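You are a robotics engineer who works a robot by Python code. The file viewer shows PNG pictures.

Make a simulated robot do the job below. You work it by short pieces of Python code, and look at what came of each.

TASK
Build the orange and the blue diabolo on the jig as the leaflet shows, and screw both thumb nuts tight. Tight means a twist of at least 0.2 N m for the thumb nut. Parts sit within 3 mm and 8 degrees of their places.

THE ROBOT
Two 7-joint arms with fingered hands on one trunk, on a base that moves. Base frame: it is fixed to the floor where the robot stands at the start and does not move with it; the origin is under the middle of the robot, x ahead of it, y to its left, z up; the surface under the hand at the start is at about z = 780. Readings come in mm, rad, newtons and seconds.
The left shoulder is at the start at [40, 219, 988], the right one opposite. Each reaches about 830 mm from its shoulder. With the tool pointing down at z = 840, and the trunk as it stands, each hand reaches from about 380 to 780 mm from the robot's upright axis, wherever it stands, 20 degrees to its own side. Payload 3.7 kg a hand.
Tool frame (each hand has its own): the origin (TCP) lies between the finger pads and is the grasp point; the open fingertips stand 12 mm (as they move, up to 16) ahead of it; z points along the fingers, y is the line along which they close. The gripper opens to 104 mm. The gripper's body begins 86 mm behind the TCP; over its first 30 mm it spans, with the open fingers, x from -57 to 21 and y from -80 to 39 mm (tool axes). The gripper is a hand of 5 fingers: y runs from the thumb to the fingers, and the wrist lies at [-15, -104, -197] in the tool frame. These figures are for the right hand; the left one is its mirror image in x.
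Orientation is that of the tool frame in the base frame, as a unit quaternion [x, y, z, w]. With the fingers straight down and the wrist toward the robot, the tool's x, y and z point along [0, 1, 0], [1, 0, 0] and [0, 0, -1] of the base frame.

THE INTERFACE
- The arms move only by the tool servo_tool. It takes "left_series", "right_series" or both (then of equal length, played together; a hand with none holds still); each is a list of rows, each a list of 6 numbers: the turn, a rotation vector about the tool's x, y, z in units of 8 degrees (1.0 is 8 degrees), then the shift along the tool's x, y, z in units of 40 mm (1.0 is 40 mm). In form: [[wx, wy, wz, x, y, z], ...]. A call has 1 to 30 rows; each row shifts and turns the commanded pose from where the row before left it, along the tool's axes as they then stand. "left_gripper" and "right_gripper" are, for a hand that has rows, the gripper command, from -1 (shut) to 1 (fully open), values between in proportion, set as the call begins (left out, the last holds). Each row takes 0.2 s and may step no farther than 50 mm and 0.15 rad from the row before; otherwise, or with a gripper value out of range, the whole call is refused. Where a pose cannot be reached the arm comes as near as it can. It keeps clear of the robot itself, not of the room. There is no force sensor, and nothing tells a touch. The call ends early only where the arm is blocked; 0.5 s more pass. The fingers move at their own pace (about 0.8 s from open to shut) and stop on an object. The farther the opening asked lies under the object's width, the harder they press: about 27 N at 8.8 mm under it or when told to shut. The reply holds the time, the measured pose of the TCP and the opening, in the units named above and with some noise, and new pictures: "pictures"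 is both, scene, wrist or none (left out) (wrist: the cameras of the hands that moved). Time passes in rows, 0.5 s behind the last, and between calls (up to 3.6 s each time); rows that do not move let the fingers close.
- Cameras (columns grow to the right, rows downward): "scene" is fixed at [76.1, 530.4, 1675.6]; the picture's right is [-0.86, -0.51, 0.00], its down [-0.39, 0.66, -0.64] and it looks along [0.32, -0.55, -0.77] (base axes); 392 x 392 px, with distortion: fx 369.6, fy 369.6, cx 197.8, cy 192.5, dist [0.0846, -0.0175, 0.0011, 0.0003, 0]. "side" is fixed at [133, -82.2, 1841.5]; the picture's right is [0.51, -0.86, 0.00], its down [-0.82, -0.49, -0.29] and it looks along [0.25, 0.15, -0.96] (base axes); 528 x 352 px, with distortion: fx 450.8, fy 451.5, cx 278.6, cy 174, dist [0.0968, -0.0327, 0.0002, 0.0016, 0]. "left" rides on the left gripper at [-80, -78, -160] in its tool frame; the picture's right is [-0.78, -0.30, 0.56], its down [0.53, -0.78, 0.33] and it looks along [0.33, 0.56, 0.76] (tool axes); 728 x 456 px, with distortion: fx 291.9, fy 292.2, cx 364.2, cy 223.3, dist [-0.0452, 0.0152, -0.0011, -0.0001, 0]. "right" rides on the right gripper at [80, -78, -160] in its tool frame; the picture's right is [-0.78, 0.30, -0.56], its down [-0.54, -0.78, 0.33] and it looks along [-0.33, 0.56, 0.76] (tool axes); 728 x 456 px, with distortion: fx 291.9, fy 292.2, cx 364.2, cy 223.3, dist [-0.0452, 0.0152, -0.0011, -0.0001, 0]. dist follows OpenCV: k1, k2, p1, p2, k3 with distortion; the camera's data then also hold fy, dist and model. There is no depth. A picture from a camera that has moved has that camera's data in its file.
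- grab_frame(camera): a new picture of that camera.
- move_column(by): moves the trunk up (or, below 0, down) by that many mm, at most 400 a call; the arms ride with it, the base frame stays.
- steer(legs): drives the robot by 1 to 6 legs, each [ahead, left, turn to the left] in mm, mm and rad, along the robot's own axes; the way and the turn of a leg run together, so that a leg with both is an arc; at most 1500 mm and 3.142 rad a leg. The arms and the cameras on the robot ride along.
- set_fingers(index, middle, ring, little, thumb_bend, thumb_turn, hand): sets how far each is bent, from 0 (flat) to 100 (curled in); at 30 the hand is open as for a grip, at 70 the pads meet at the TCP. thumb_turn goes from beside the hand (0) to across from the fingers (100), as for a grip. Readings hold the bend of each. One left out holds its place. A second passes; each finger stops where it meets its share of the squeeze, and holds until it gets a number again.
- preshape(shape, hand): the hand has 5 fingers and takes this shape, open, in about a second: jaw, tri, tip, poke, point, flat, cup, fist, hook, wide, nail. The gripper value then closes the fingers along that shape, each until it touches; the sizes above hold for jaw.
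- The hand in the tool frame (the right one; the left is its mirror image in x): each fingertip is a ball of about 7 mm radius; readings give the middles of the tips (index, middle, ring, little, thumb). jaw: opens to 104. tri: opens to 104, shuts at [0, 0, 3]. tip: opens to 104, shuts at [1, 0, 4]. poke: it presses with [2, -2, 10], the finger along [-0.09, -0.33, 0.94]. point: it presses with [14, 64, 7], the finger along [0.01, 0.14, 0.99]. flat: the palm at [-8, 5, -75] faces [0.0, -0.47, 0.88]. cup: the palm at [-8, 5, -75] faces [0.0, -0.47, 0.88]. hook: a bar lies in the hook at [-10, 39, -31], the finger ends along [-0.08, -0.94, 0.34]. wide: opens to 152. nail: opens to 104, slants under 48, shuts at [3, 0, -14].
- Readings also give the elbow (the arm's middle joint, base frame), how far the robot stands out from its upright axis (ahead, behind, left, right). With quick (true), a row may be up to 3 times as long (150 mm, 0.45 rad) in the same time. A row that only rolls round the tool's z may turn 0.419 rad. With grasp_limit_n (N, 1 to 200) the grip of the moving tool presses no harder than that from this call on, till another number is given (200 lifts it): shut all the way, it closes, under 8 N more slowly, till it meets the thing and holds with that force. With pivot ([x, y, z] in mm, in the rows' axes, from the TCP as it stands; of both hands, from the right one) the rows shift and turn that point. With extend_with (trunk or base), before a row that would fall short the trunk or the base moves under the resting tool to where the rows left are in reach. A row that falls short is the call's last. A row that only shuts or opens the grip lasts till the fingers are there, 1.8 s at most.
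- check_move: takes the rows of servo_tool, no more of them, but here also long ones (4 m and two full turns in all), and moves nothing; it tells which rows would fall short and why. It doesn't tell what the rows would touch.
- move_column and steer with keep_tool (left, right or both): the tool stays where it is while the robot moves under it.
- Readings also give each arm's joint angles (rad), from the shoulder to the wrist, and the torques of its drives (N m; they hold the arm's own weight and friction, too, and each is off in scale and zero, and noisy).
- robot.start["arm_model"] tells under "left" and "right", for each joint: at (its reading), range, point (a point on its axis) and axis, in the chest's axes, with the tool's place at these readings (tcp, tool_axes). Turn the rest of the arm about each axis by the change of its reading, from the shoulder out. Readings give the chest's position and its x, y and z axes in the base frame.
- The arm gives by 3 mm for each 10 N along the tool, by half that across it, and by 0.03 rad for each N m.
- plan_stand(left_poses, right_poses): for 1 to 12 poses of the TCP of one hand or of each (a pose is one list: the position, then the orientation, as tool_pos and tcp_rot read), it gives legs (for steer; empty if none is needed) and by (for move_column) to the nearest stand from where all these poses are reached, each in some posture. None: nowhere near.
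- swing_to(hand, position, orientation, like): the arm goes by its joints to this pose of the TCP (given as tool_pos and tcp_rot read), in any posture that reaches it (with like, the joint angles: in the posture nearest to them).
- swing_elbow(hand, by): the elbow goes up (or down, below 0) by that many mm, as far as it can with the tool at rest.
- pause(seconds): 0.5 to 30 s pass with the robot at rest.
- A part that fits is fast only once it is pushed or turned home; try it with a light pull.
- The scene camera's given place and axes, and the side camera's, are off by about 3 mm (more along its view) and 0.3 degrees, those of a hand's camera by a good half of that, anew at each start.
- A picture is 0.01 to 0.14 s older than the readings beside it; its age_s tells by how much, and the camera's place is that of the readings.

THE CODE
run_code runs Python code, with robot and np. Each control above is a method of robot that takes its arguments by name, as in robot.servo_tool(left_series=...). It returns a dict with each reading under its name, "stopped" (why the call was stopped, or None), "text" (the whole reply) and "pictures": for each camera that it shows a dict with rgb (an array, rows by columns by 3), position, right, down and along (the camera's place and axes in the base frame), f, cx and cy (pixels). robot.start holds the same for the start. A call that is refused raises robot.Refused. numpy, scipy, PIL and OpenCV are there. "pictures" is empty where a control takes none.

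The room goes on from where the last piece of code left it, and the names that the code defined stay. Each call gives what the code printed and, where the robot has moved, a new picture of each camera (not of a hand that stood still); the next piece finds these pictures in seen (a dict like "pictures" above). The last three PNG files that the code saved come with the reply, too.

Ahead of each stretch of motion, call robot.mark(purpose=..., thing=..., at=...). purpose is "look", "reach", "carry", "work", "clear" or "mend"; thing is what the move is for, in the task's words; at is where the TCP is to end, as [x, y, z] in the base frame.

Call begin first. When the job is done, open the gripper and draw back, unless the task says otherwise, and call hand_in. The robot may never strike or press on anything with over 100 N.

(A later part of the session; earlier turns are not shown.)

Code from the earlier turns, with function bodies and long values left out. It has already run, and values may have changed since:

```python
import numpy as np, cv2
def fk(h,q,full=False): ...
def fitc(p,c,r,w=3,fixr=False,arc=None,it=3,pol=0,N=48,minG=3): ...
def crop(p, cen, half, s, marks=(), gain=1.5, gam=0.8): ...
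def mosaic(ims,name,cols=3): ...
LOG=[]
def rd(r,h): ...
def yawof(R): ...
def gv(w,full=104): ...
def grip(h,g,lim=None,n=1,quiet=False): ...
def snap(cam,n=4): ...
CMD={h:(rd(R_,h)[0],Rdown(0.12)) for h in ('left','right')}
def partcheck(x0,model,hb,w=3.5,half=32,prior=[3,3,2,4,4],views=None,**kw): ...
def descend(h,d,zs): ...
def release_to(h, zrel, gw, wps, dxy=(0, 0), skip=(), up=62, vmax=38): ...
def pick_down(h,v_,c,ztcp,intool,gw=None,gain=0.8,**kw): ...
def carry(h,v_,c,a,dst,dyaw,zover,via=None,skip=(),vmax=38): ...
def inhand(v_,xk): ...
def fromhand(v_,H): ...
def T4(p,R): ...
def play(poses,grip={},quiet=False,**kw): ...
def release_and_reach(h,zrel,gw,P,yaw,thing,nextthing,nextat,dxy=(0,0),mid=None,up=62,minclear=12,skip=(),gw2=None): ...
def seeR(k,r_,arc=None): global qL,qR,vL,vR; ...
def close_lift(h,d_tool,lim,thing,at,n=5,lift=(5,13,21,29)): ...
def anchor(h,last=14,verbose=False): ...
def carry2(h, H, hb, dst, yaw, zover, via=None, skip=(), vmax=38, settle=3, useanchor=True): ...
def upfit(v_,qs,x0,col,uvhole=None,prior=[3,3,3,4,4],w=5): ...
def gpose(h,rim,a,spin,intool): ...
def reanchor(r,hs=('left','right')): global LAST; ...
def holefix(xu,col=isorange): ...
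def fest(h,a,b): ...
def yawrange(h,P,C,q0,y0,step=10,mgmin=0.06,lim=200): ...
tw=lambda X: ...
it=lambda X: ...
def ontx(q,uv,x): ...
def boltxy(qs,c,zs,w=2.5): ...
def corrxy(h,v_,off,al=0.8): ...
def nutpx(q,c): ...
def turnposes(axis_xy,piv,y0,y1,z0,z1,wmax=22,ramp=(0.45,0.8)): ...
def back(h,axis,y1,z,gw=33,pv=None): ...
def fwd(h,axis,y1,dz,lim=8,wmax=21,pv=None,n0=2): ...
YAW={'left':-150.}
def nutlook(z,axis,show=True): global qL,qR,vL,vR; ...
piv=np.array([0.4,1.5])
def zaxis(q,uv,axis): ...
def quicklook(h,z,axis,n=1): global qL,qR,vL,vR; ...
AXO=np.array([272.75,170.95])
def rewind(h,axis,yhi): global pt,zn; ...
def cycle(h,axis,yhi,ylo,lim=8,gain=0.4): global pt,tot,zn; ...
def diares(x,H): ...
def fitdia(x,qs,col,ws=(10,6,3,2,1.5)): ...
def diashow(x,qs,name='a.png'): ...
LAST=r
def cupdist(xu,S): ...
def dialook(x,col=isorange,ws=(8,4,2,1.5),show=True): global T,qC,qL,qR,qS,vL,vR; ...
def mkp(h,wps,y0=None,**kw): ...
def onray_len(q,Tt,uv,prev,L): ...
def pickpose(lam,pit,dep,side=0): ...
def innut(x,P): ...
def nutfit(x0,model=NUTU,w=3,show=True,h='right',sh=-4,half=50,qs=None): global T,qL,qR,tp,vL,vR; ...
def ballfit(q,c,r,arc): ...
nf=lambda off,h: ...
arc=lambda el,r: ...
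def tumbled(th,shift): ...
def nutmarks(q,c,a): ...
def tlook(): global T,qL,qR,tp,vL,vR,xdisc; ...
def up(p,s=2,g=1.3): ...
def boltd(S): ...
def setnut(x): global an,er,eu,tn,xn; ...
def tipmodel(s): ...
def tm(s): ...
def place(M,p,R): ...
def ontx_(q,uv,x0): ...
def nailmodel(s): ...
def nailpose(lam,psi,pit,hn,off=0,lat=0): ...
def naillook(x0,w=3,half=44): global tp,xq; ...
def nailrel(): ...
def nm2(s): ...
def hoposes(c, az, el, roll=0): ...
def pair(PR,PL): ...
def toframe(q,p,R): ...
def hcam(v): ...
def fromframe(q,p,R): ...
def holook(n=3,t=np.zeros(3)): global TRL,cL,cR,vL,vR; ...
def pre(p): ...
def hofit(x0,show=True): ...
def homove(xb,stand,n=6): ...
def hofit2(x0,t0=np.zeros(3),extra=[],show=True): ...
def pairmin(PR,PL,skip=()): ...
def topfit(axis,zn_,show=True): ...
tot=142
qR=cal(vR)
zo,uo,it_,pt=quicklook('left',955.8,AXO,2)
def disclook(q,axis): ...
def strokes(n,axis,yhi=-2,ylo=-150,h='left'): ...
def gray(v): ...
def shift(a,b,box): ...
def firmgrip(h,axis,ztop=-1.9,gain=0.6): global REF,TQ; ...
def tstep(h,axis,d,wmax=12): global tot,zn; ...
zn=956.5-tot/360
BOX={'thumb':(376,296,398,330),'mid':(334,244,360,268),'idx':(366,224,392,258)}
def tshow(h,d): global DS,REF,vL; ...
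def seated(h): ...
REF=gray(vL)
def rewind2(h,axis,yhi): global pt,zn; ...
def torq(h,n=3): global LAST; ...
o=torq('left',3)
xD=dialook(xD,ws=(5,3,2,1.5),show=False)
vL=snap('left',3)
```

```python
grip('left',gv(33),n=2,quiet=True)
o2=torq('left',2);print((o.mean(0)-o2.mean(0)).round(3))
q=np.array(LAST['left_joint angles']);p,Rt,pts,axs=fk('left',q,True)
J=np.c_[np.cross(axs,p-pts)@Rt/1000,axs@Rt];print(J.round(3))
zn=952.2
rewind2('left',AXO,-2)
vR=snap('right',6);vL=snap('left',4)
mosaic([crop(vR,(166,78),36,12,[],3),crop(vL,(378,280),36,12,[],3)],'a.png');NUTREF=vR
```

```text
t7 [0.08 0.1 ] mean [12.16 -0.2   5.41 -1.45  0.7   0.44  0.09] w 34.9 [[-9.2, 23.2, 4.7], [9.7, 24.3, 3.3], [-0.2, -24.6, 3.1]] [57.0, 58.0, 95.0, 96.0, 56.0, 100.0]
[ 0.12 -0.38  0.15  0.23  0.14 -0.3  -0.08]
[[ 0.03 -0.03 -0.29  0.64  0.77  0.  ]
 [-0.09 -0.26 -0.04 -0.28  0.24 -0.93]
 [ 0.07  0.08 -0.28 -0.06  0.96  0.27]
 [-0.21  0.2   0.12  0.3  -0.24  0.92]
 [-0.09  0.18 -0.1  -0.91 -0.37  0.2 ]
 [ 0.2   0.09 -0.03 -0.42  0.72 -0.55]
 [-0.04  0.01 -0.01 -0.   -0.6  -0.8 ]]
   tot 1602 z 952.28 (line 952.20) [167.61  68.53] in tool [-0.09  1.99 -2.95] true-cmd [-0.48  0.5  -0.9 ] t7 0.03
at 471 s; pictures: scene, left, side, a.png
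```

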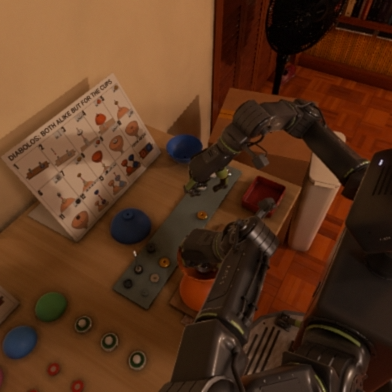

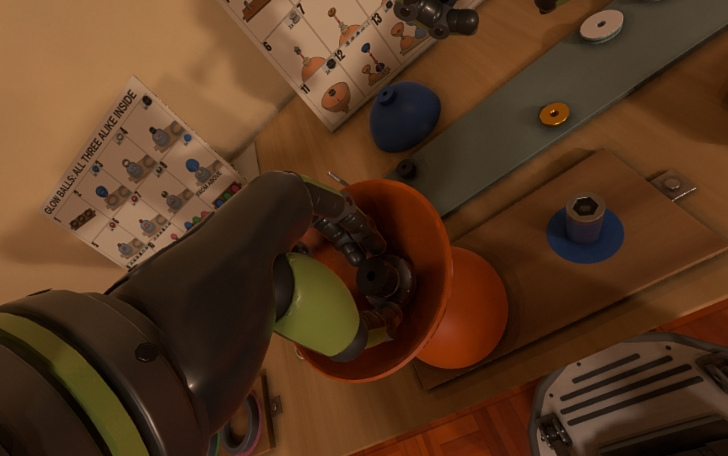

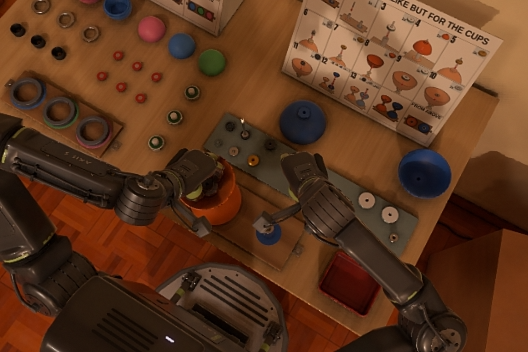

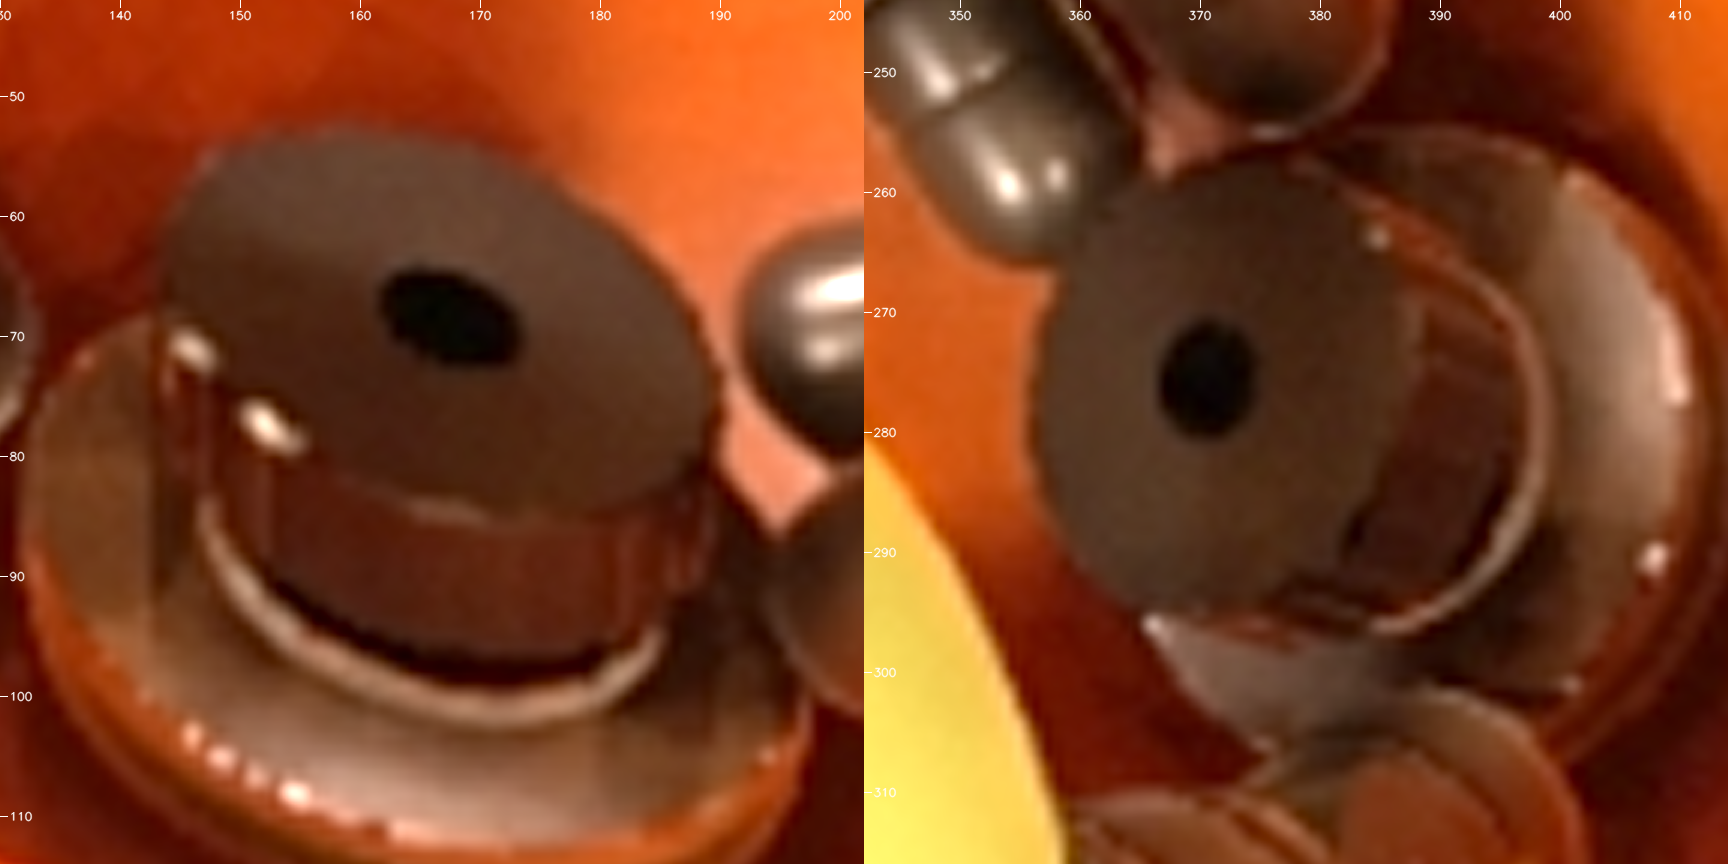

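```python
def wrench(h,d,q=None):
    q=np.array(LAST[h+'_joint angles']) if q is None else q;p,Rt,pts,axs=fk(h,q,True)
    J=np.c_[np.cross(axs,p-pts)@Rt/1000,axs@Rt];sg=np.array([.3,.3,.25,.15,.06,.06,.025])
    Pm=np.array([[1/1.5,0,0,0,0,0],[0,1/1.5,0,0,0,0],[0,0,1/5,0,0,0],[-.095/.035,0,0,0,1/.035,0],[0,.095/.035,0,1/.035,0,0]])
    A_=np.r_[J/sg[:,None],Pm];b=np.r_[d/sg,np.zeros(5)];w=np.linalg.lstsq(A_,b,rcond=None)[0];sd=np.sqrt(np.diag(np.linalg.inv(A_.T@A_)))
    print('wrench on nut (tool axes) F',w[:3].round(1),'M',w[3:].round(3),'sd Mz %.3f'%sd[5],'res',(d-J@w).round(2));return w
wrench('left',o.mean(0)-o2.mean(0),q)
def firmgrip(h,axis,ztop=-2.0,gain=0.6,g=-1):
    global REF,TQ
    p,R=CMD[h];CMD[h]=(p+gain*(pt-p),R);p1=np.r_[axis,zn+ztop]-R@np.r_[piv,0]
    play({h:[(p1,R)]*2},{h:gv(26)},quiet=True,grasp_limit_n=200)
    play({h:[(p1,R)]*4},{h:g},quiet=True);REF=gray(snap(h,1));TQ=[];tshow(h,0)
robot.mark(purpose='work',thing='thumb nut',at=[271.3,170.6,950.2])
firmgrip('left',AXO)
o0=torq('left',1);vR=snap('right',4)
mosaic([crop(vR,(166,78),44,10,[],3),crop(vL,(375,278),44,10,[],3)],'a.png')
```

```text
wrench on nut (tool axes) F [-0.7 -0.1 -0.6] M [ 0.02 -0.07  0.19] sd Mz 0.034 res [ 0.01 -0.3   0.06 -0.02 -0.01 -0.01  0.  ]
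tot 1602 yaw -2.1 (-2.0) w 14.4 t7 0.10 nut [0.3 1.3] {'thumb': [0.0, 0.0], 'mid': [0.0, 0.0], 'idx': [0.0, 0.0]} x [-10.7   8.8  -0.1]
t7 [0.1] mean [ 7.98 -1.57  3.61 -4.05 -0.85  0.14  0.1 ] w 14.3 [[-10.7, 14.0, 4.0], [8.8, 15.0, 4.1], [-0.1, -15.7, 3.5]] [64.0, 64.0, 100.0, 100.0, 63.0, 100.0]
at 474 s; pictures: scene, left, side, a.png
```

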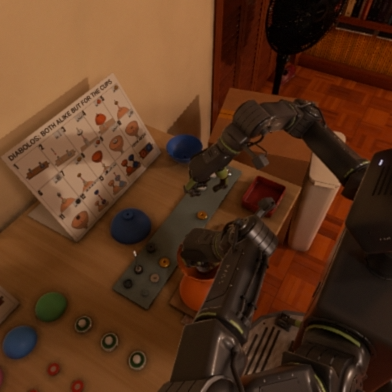

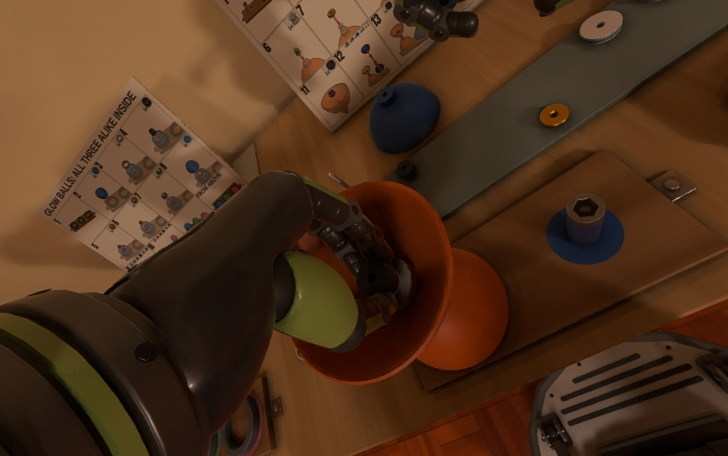

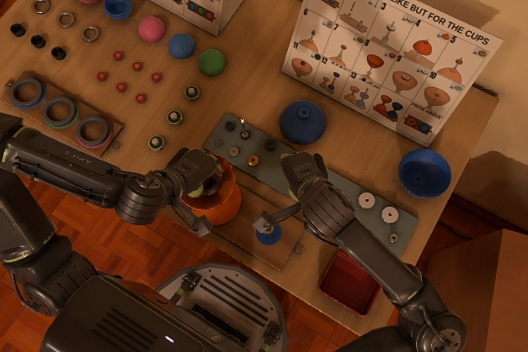

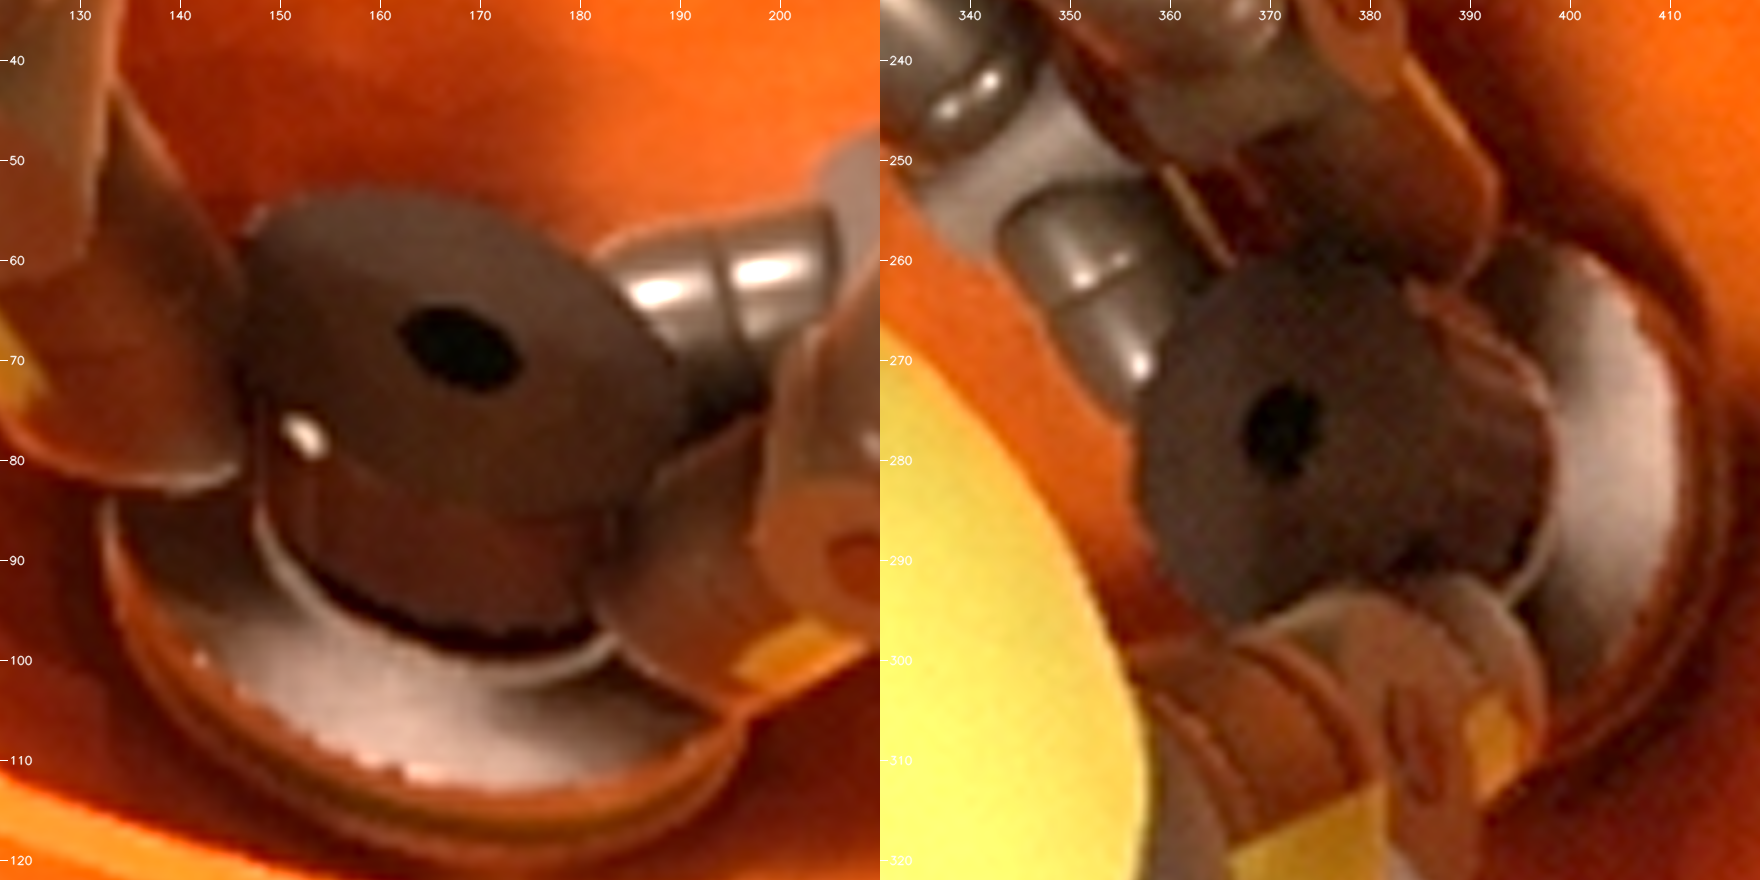

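```python
print(LAST['time_s'],YAW,tot)
def tshow(h,d):
    global vL,REF,DS,NX
    r=LAST;vL=snap(h,1);g=gray(vL);q=hcam(vL);f=fitc(q,np.r_[NX,-2.],3.25,4,pol=1,N=32);NX=f[0][:2]
    TQ.append(r[h+'_joint torques'][6]);DS={k:shift(REF,g,b) for k,b in BOX.items()}
    print('tot %d yaw %.1f (%.1f) w %.1f'%(tot,yawof(rd(r,h)[1]),YAW[h],r[h+'_width']),'t4-7',r[h+'_joint torques'][3:],'nut',NX.round(1),{k:v[0] for k,v in DS.items()},'x',np.array(r[h+'_fingertips'])[[0,1,4],0])
NX=np.array([0.3,1.3]);NX0=NX.copy();FR=[]
for d in(5,4,4,4):
    tstep('left',AXO,d,5);FR.append((vL,snap('right',2)))
    if np.linalg.norm(NX-NX0)>1.2 or TQ[-1]<-0.13 or LAST['left_width']<13: print('stop');break
mosaic([crop(b,(166,78),34,7,[],3) for a,b in FR]+[crop(a,(375,278),34,7,[],3) for a,b in FR],'a.png',cols=len(FR))
```

```text
473.9 {'left': -2} 1602
tot 1607 yaw -7.0 (-7.0) w 14.3 t4-7 [-3.68, -0.72, 0.18, 0.09] nut [0.2 1.3] {'thumb': [0.2, -0.2], 'mid': [0.0, 0.0], 'idx': [0.0, 0.0]} x [-10.7   8.8  -0.1]
tot 1611 yaw -11.2 (-11.0) w 13.7 t4-7 [-4.3, -0.97, 0.38, 0.11] nut [-0.8  0.9] {'thumb': [2.7, -1.5], 'mid': [2.0, -0.5], 'idx': [-1.7, -0.2]} x [-8.6  7.9 -1.9]
tot 1615 yaw -15.0 (-15.0) w 13.7 t4-7 [-4.15, -0.83, 0.48, 0.11] nut [-1.   0.7] {'thumb': [4.0, -2.2], 'mid': [1.8, -0.2], 'idx': [-2.0, -0.2]} x [-8.6  7.9 -3. ]
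stop
at 476 s; pictures: scene, left, side, a.png
```

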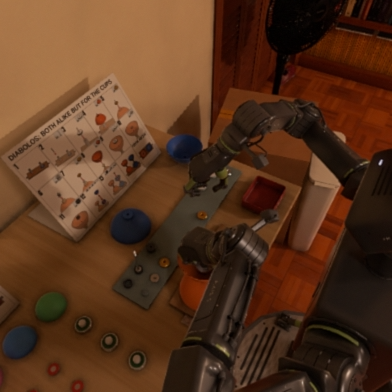

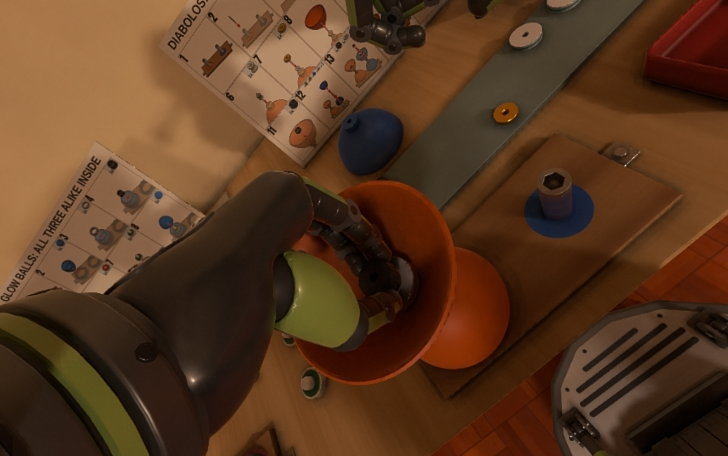

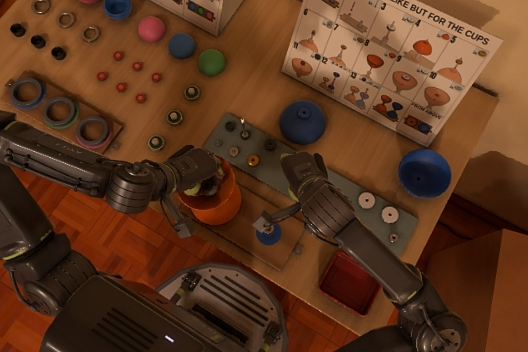

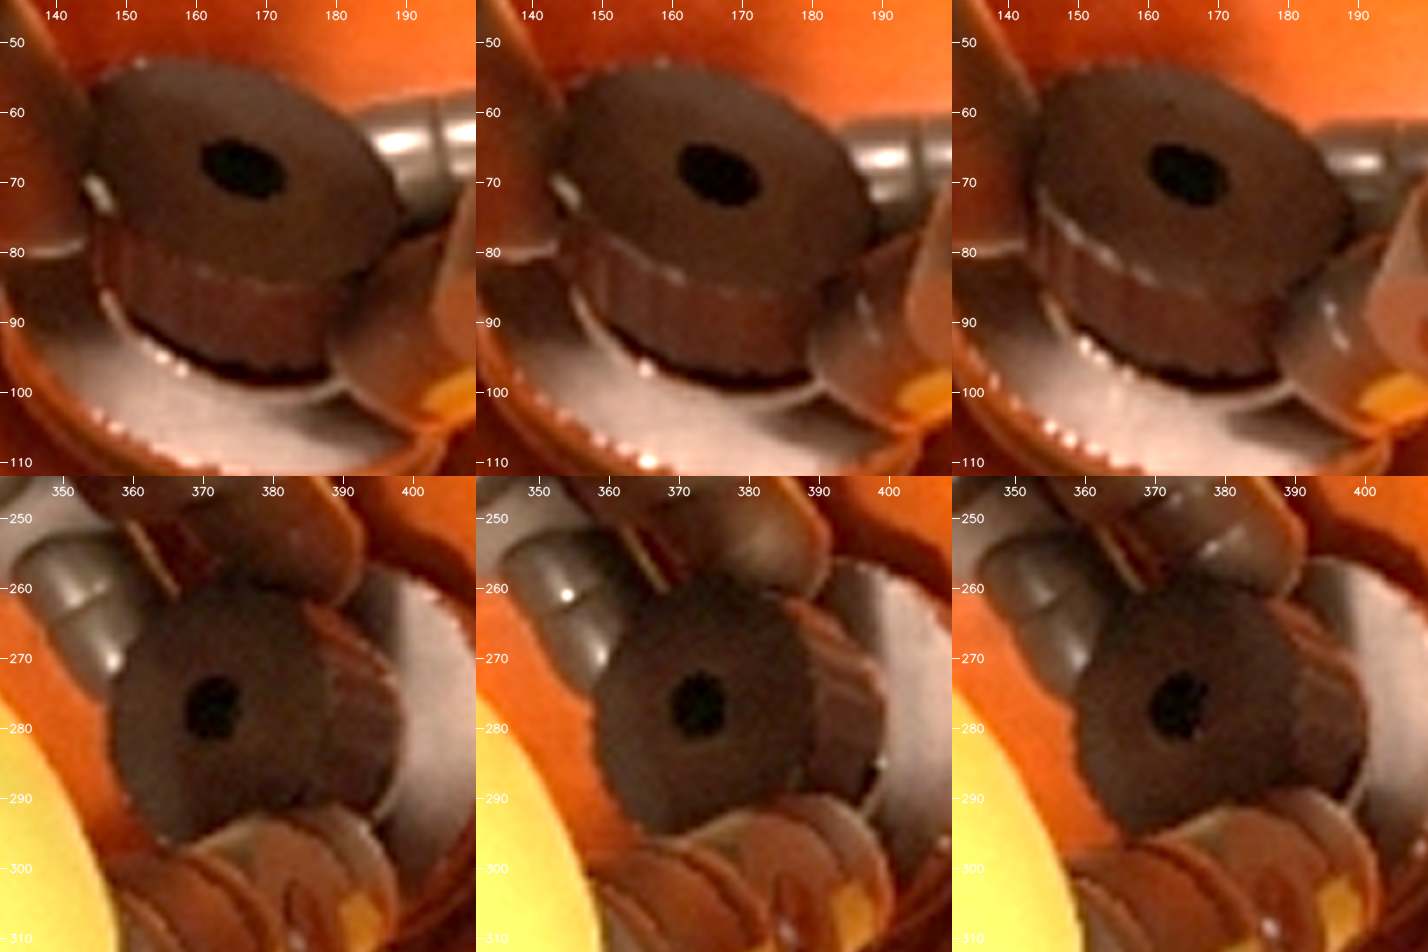

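```python
import inspect, glob, os
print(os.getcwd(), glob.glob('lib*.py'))
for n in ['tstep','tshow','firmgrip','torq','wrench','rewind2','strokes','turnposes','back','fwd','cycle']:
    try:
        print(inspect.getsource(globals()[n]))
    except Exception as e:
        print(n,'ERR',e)
```

```text
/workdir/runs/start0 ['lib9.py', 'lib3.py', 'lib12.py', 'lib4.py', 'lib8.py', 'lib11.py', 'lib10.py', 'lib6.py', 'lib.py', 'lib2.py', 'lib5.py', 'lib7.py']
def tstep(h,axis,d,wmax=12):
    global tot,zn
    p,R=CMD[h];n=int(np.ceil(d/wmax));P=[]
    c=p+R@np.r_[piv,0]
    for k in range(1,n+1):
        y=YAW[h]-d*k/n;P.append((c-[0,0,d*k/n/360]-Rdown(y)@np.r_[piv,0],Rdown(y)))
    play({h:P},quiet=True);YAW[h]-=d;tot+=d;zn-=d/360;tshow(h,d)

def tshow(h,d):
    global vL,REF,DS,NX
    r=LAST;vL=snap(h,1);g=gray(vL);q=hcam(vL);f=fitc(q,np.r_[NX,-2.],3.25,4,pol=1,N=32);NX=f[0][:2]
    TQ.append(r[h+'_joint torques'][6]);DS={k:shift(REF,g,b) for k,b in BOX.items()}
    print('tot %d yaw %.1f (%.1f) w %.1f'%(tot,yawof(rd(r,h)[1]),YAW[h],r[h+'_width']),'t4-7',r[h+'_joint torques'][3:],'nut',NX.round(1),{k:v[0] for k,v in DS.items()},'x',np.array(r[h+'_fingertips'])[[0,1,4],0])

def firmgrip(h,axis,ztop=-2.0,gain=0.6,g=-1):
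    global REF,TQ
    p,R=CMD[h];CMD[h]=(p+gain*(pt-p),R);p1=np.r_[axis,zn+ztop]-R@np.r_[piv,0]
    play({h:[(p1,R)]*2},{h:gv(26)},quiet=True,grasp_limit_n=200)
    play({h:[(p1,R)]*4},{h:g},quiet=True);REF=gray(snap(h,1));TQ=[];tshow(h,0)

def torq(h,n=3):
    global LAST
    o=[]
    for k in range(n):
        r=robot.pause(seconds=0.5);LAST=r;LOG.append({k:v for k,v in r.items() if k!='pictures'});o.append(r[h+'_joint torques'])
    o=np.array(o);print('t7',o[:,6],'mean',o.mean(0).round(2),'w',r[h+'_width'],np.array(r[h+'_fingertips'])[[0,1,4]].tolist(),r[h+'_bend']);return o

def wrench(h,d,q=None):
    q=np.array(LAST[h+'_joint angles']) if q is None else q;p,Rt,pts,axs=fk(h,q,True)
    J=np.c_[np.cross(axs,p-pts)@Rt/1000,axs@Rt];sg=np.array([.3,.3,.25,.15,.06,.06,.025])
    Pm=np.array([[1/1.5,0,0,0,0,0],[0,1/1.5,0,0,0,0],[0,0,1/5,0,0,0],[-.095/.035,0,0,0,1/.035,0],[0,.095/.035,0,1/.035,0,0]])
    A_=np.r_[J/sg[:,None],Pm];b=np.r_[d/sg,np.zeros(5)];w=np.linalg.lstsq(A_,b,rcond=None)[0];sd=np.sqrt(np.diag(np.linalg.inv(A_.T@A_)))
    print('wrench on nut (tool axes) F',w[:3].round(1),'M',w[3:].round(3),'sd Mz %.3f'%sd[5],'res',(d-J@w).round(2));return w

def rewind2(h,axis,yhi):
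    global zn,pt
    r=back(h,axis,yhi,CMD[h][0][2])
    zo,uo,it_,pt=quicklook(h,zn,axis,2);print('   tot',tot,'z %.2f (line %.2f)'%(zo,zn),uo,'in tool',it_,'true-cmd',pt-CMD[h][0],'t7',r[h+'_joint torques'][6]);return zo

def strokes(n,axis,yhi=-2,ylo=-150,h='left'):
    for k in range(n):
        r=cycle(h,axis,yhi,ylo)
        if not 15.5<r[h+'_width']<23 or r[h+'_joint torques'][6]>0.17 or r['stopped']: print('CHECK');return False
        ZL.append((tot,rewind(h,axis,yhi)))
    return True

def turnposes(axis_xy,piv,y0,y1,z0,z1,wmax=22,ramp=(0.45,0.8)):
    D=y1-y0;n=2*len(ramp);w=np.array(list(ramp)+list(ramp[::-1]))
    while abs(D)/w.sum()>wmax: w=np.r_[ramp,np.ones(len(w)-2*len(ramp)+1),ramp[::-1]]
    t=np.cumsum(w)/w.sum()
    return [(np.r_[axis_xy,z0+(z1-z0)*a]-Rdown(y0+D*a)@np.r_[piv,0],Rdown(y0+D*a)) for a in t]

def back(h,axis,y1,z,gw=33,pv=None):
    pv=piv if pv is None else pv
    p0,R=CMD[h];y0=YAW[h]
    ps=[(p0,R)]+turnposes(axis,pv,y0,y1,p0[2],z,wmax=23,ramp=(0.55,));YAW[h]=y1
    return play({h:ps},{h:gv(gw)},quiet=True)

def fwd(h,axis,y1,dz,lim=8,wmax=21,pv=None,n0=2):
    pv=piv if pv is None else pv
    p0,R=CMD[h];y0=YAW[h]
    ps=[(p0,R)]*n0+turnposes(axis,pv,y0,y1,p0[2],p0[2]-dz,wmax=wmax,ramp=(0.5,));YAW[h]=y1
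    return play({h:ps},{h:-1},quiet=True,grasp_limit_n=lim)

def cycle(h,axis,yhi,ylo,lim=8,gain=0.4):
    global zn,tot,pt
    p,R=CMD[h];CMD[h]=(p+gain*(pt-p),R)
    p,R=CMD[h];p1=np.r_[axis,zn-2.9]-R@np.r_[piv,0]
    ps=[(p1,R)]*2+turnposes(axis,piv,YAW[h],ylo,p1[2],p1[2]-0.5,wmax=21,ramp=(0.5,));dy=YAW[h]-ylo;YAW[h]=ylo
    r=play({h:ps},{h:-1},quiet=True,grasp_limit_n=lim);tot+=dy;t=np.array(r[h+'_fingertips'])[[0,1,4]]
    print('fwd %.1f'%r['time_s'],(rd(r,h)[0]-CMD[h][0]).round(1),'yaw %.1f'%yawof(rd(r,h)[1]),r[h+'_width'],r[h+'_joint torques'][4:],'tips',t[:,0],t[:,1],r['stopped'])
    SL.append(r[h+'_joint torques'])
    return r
at 476 s; pictures: none, as the robot has not moved
```

```python
tstep('left',AXO,4,5)
print(BOX)
from PIL import Image
Image.fromarray(vL['rgb']).save('a.png')
```

```text
tot 1619 yaw -18.8 (-19.0) w 13.9 t4-7 [-4.29, -0.86, 0.59, -0.04] nut [-1.3  0.8] {'thumb': [4.0, -2.2], 'mid': [-7.0, 7.0], 'idx': [-2.2, 0.2]} x [-8.6  7.9 -3. ]
{'thumb': (376, 296, 398, 330), 'mid': (334, 244, 360, 268), 'idx': (366, 224, 392, 258)}
Traceback (most recent call last):
  File "code241", line 4, in <module>
    Image.fromarray(vL['rgb']).save('a.png')
    ~~~~~~~~~~~~~~~^^^^^^^^^^^
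TypeError: Cannot handle this data type: (1, 1, 3), <f4
at 477 s; pictures: scene, left, side
```

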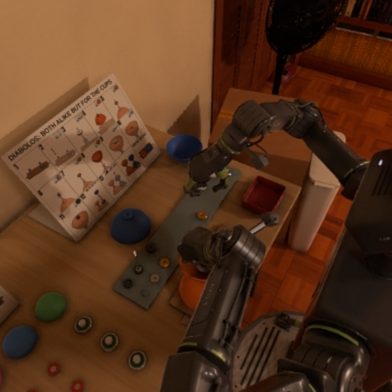

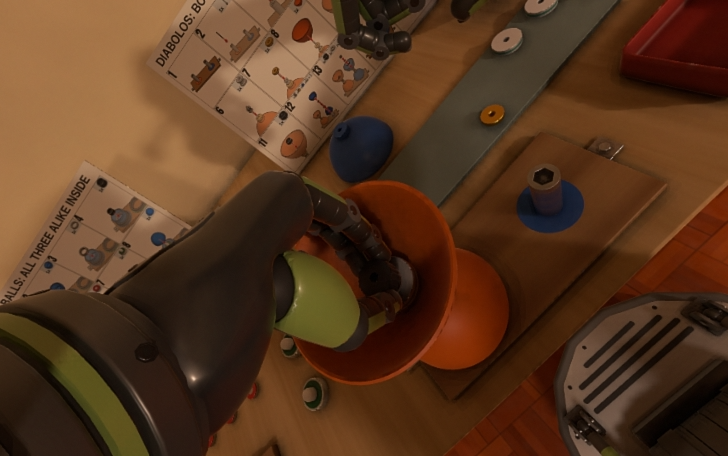

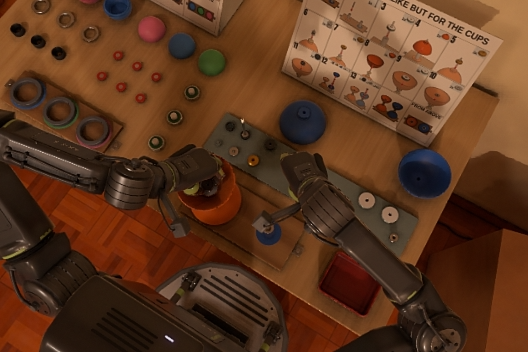

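```python
tstep('left',AXO,4,5)
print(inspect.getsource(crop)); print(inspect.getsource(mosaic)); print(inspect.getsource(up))
```

```text
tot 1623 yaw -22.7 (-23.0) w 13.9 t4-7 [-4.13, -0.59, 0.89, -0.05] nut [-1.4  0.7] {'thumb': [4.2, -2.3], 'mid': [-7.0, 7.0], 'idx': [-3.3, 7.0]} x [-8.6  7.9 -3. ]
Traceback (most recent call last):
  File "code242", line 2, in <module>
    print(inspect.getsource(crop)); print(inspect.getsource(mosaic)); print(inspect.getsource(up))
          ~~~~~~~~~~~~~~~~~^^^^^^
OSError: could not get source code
at 478 s; pictures: scene, left, side
```

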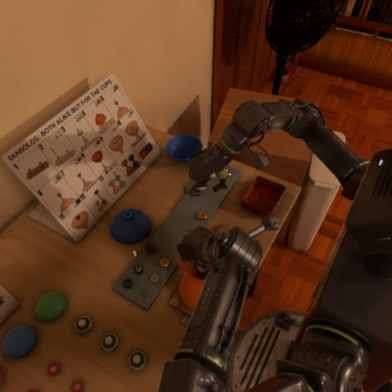

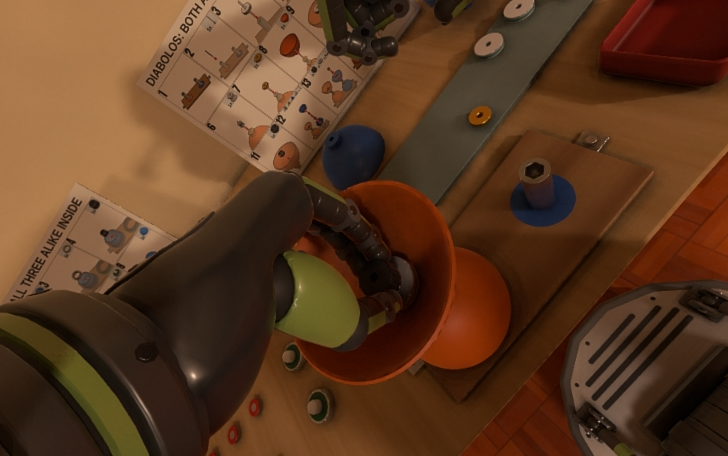

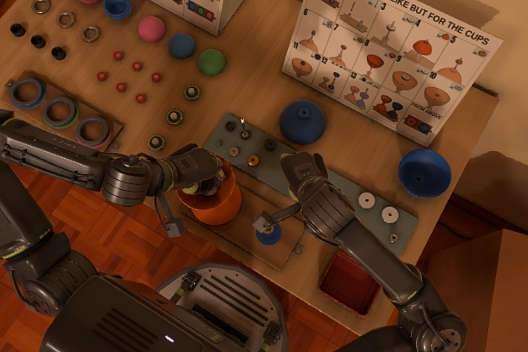

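```python
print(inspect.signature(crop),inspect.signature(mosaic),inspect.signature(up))
import re
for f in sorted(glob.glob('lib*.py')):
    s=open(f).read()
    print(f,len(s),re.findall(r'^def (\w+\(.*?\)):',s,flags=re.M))
vL=snap('left',4)
def zoom(v,box,s=8,name='a.png',gam=0.55):
    import cv2
    x0,y0,x1,y1=box
    im=np.clip(np.asarray(v['rgb'],float)[y0:y1,x0:x1]/255,0,1)**gam*255
    im=cv2.resize(im.astype(np.float32),None,fx=s,fy=s,interpolation=cv2.INTER_CUBIC)
    im=np.clip(im,0,255).astype(np.uint8)
    if name: Image.fromarray(im).save(name)
    return im
zoom(vL,(320,210,440,340));
```

```text
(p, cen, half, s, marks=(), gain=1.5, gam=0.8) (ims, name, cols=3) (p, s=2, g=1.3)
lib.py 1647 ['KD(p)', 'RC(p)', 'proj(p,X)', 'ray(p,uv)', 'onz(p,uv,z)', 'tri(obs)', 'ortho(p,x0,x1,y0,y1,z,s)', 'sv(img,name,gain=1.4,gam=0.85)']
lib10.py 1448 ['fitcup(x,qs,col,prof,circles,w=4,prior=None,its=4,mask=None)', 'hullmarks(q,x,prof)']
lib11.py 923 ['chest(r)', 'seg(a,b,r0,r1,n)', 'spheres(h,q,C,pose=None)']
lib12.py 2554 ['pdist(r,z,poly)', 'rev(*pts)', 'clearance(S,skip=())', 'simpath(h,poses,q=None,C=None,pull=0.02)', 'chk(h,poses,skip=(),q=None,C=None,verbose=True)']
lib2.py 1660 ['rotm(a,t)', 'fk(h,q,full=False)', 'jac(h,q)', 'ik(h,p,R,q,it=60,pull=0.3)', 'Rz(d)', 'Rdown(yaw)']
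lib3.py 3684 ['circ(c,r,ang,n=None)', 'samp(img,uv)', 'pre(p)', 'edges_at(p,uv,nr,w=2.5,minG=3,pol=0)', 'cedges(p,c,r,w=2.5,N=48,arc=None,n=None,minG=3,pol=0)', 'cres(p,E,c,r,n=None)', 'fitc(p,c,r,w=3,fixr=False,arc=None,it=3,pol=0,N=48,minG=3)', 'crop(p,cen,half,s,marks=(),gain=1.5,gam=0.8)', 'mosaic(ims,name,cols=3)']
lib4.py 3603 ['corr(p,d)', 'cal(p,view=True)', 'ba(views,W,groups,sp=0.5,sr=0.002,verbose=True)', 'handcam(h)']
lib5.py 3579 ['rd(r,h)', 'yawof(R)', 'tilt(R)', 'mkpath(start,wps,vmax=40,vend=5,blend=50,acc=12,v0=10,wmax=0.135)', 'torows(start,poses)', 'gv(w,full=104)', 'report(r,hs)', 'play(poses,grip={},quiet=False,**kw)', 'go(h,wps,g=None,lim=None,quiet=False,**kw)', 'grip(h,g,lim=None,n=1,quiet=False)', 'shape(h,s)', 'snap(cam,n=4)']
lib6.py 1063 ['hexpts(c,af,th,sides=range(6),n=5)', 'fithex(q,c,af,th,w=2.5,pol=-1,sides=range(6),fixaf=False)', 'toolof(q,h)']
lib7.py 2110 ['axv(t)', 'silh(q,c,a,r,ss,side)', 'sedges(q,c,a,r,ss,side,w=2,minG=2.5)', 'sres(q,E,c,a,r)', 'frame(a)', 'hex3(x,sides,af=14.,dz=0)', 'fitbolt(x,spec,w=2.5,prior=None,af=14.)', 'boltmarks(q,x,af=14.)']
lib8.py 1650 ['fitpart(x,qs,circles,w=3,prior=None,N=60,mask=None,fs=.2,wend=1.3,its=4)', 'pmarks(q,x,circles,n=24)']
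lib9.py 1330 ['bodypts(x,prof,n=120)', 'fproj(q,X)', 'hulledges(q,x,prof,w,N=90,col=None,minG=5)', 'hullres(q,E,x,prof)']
at 478 s; pictures: a.png
```

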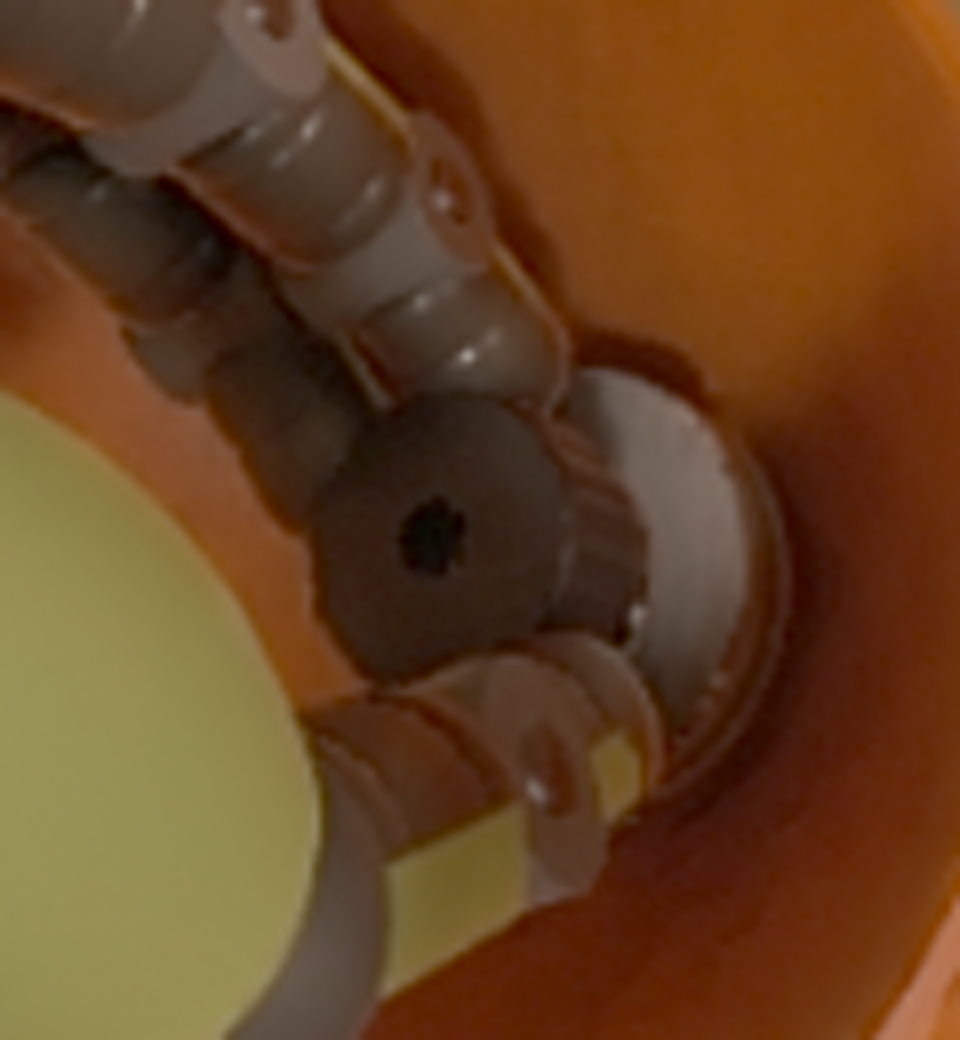

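```python
v0=vL
tstep('left',AXO,4,5)
vL=snap('left',4)
Image.fromarray(np.hstack([zoom(v0,(330,220,430,330),8,None),zoom(vL,(330,220,430,330),8,None)])).save('a.png')
print(LAST['left_joint torques'],LAST['left_fingertips'],LAST['left_bend'])
```

```text
tot 1627 yaw -26.6 (-27.0) w 13.9 t4-7 [-3.66, -0.6, 0.88, 0.03] nut [-1.   0.7] {'thumb': [3.5, -2.0], 'mid': [-7.0, 7.0], 'idx': [-4.0, 7.0]} x [-8.6  7.9 -3. ]
[9.24, -2.52, 5.13, -3.66, -0.6, 0.88, 0.03] [[-8.6, 14.4, 4.4], [7.9, 14.6, 3.2], [24.8, -3.8, -65.3], [37.2, -5.8, -70.0], [-3.0, -16.6, 3.0]] [63.0, 65.0, 100.0, 100.0, 63.0, 100.0]
at 479 s; pictures: scene, left, side, a.png
```

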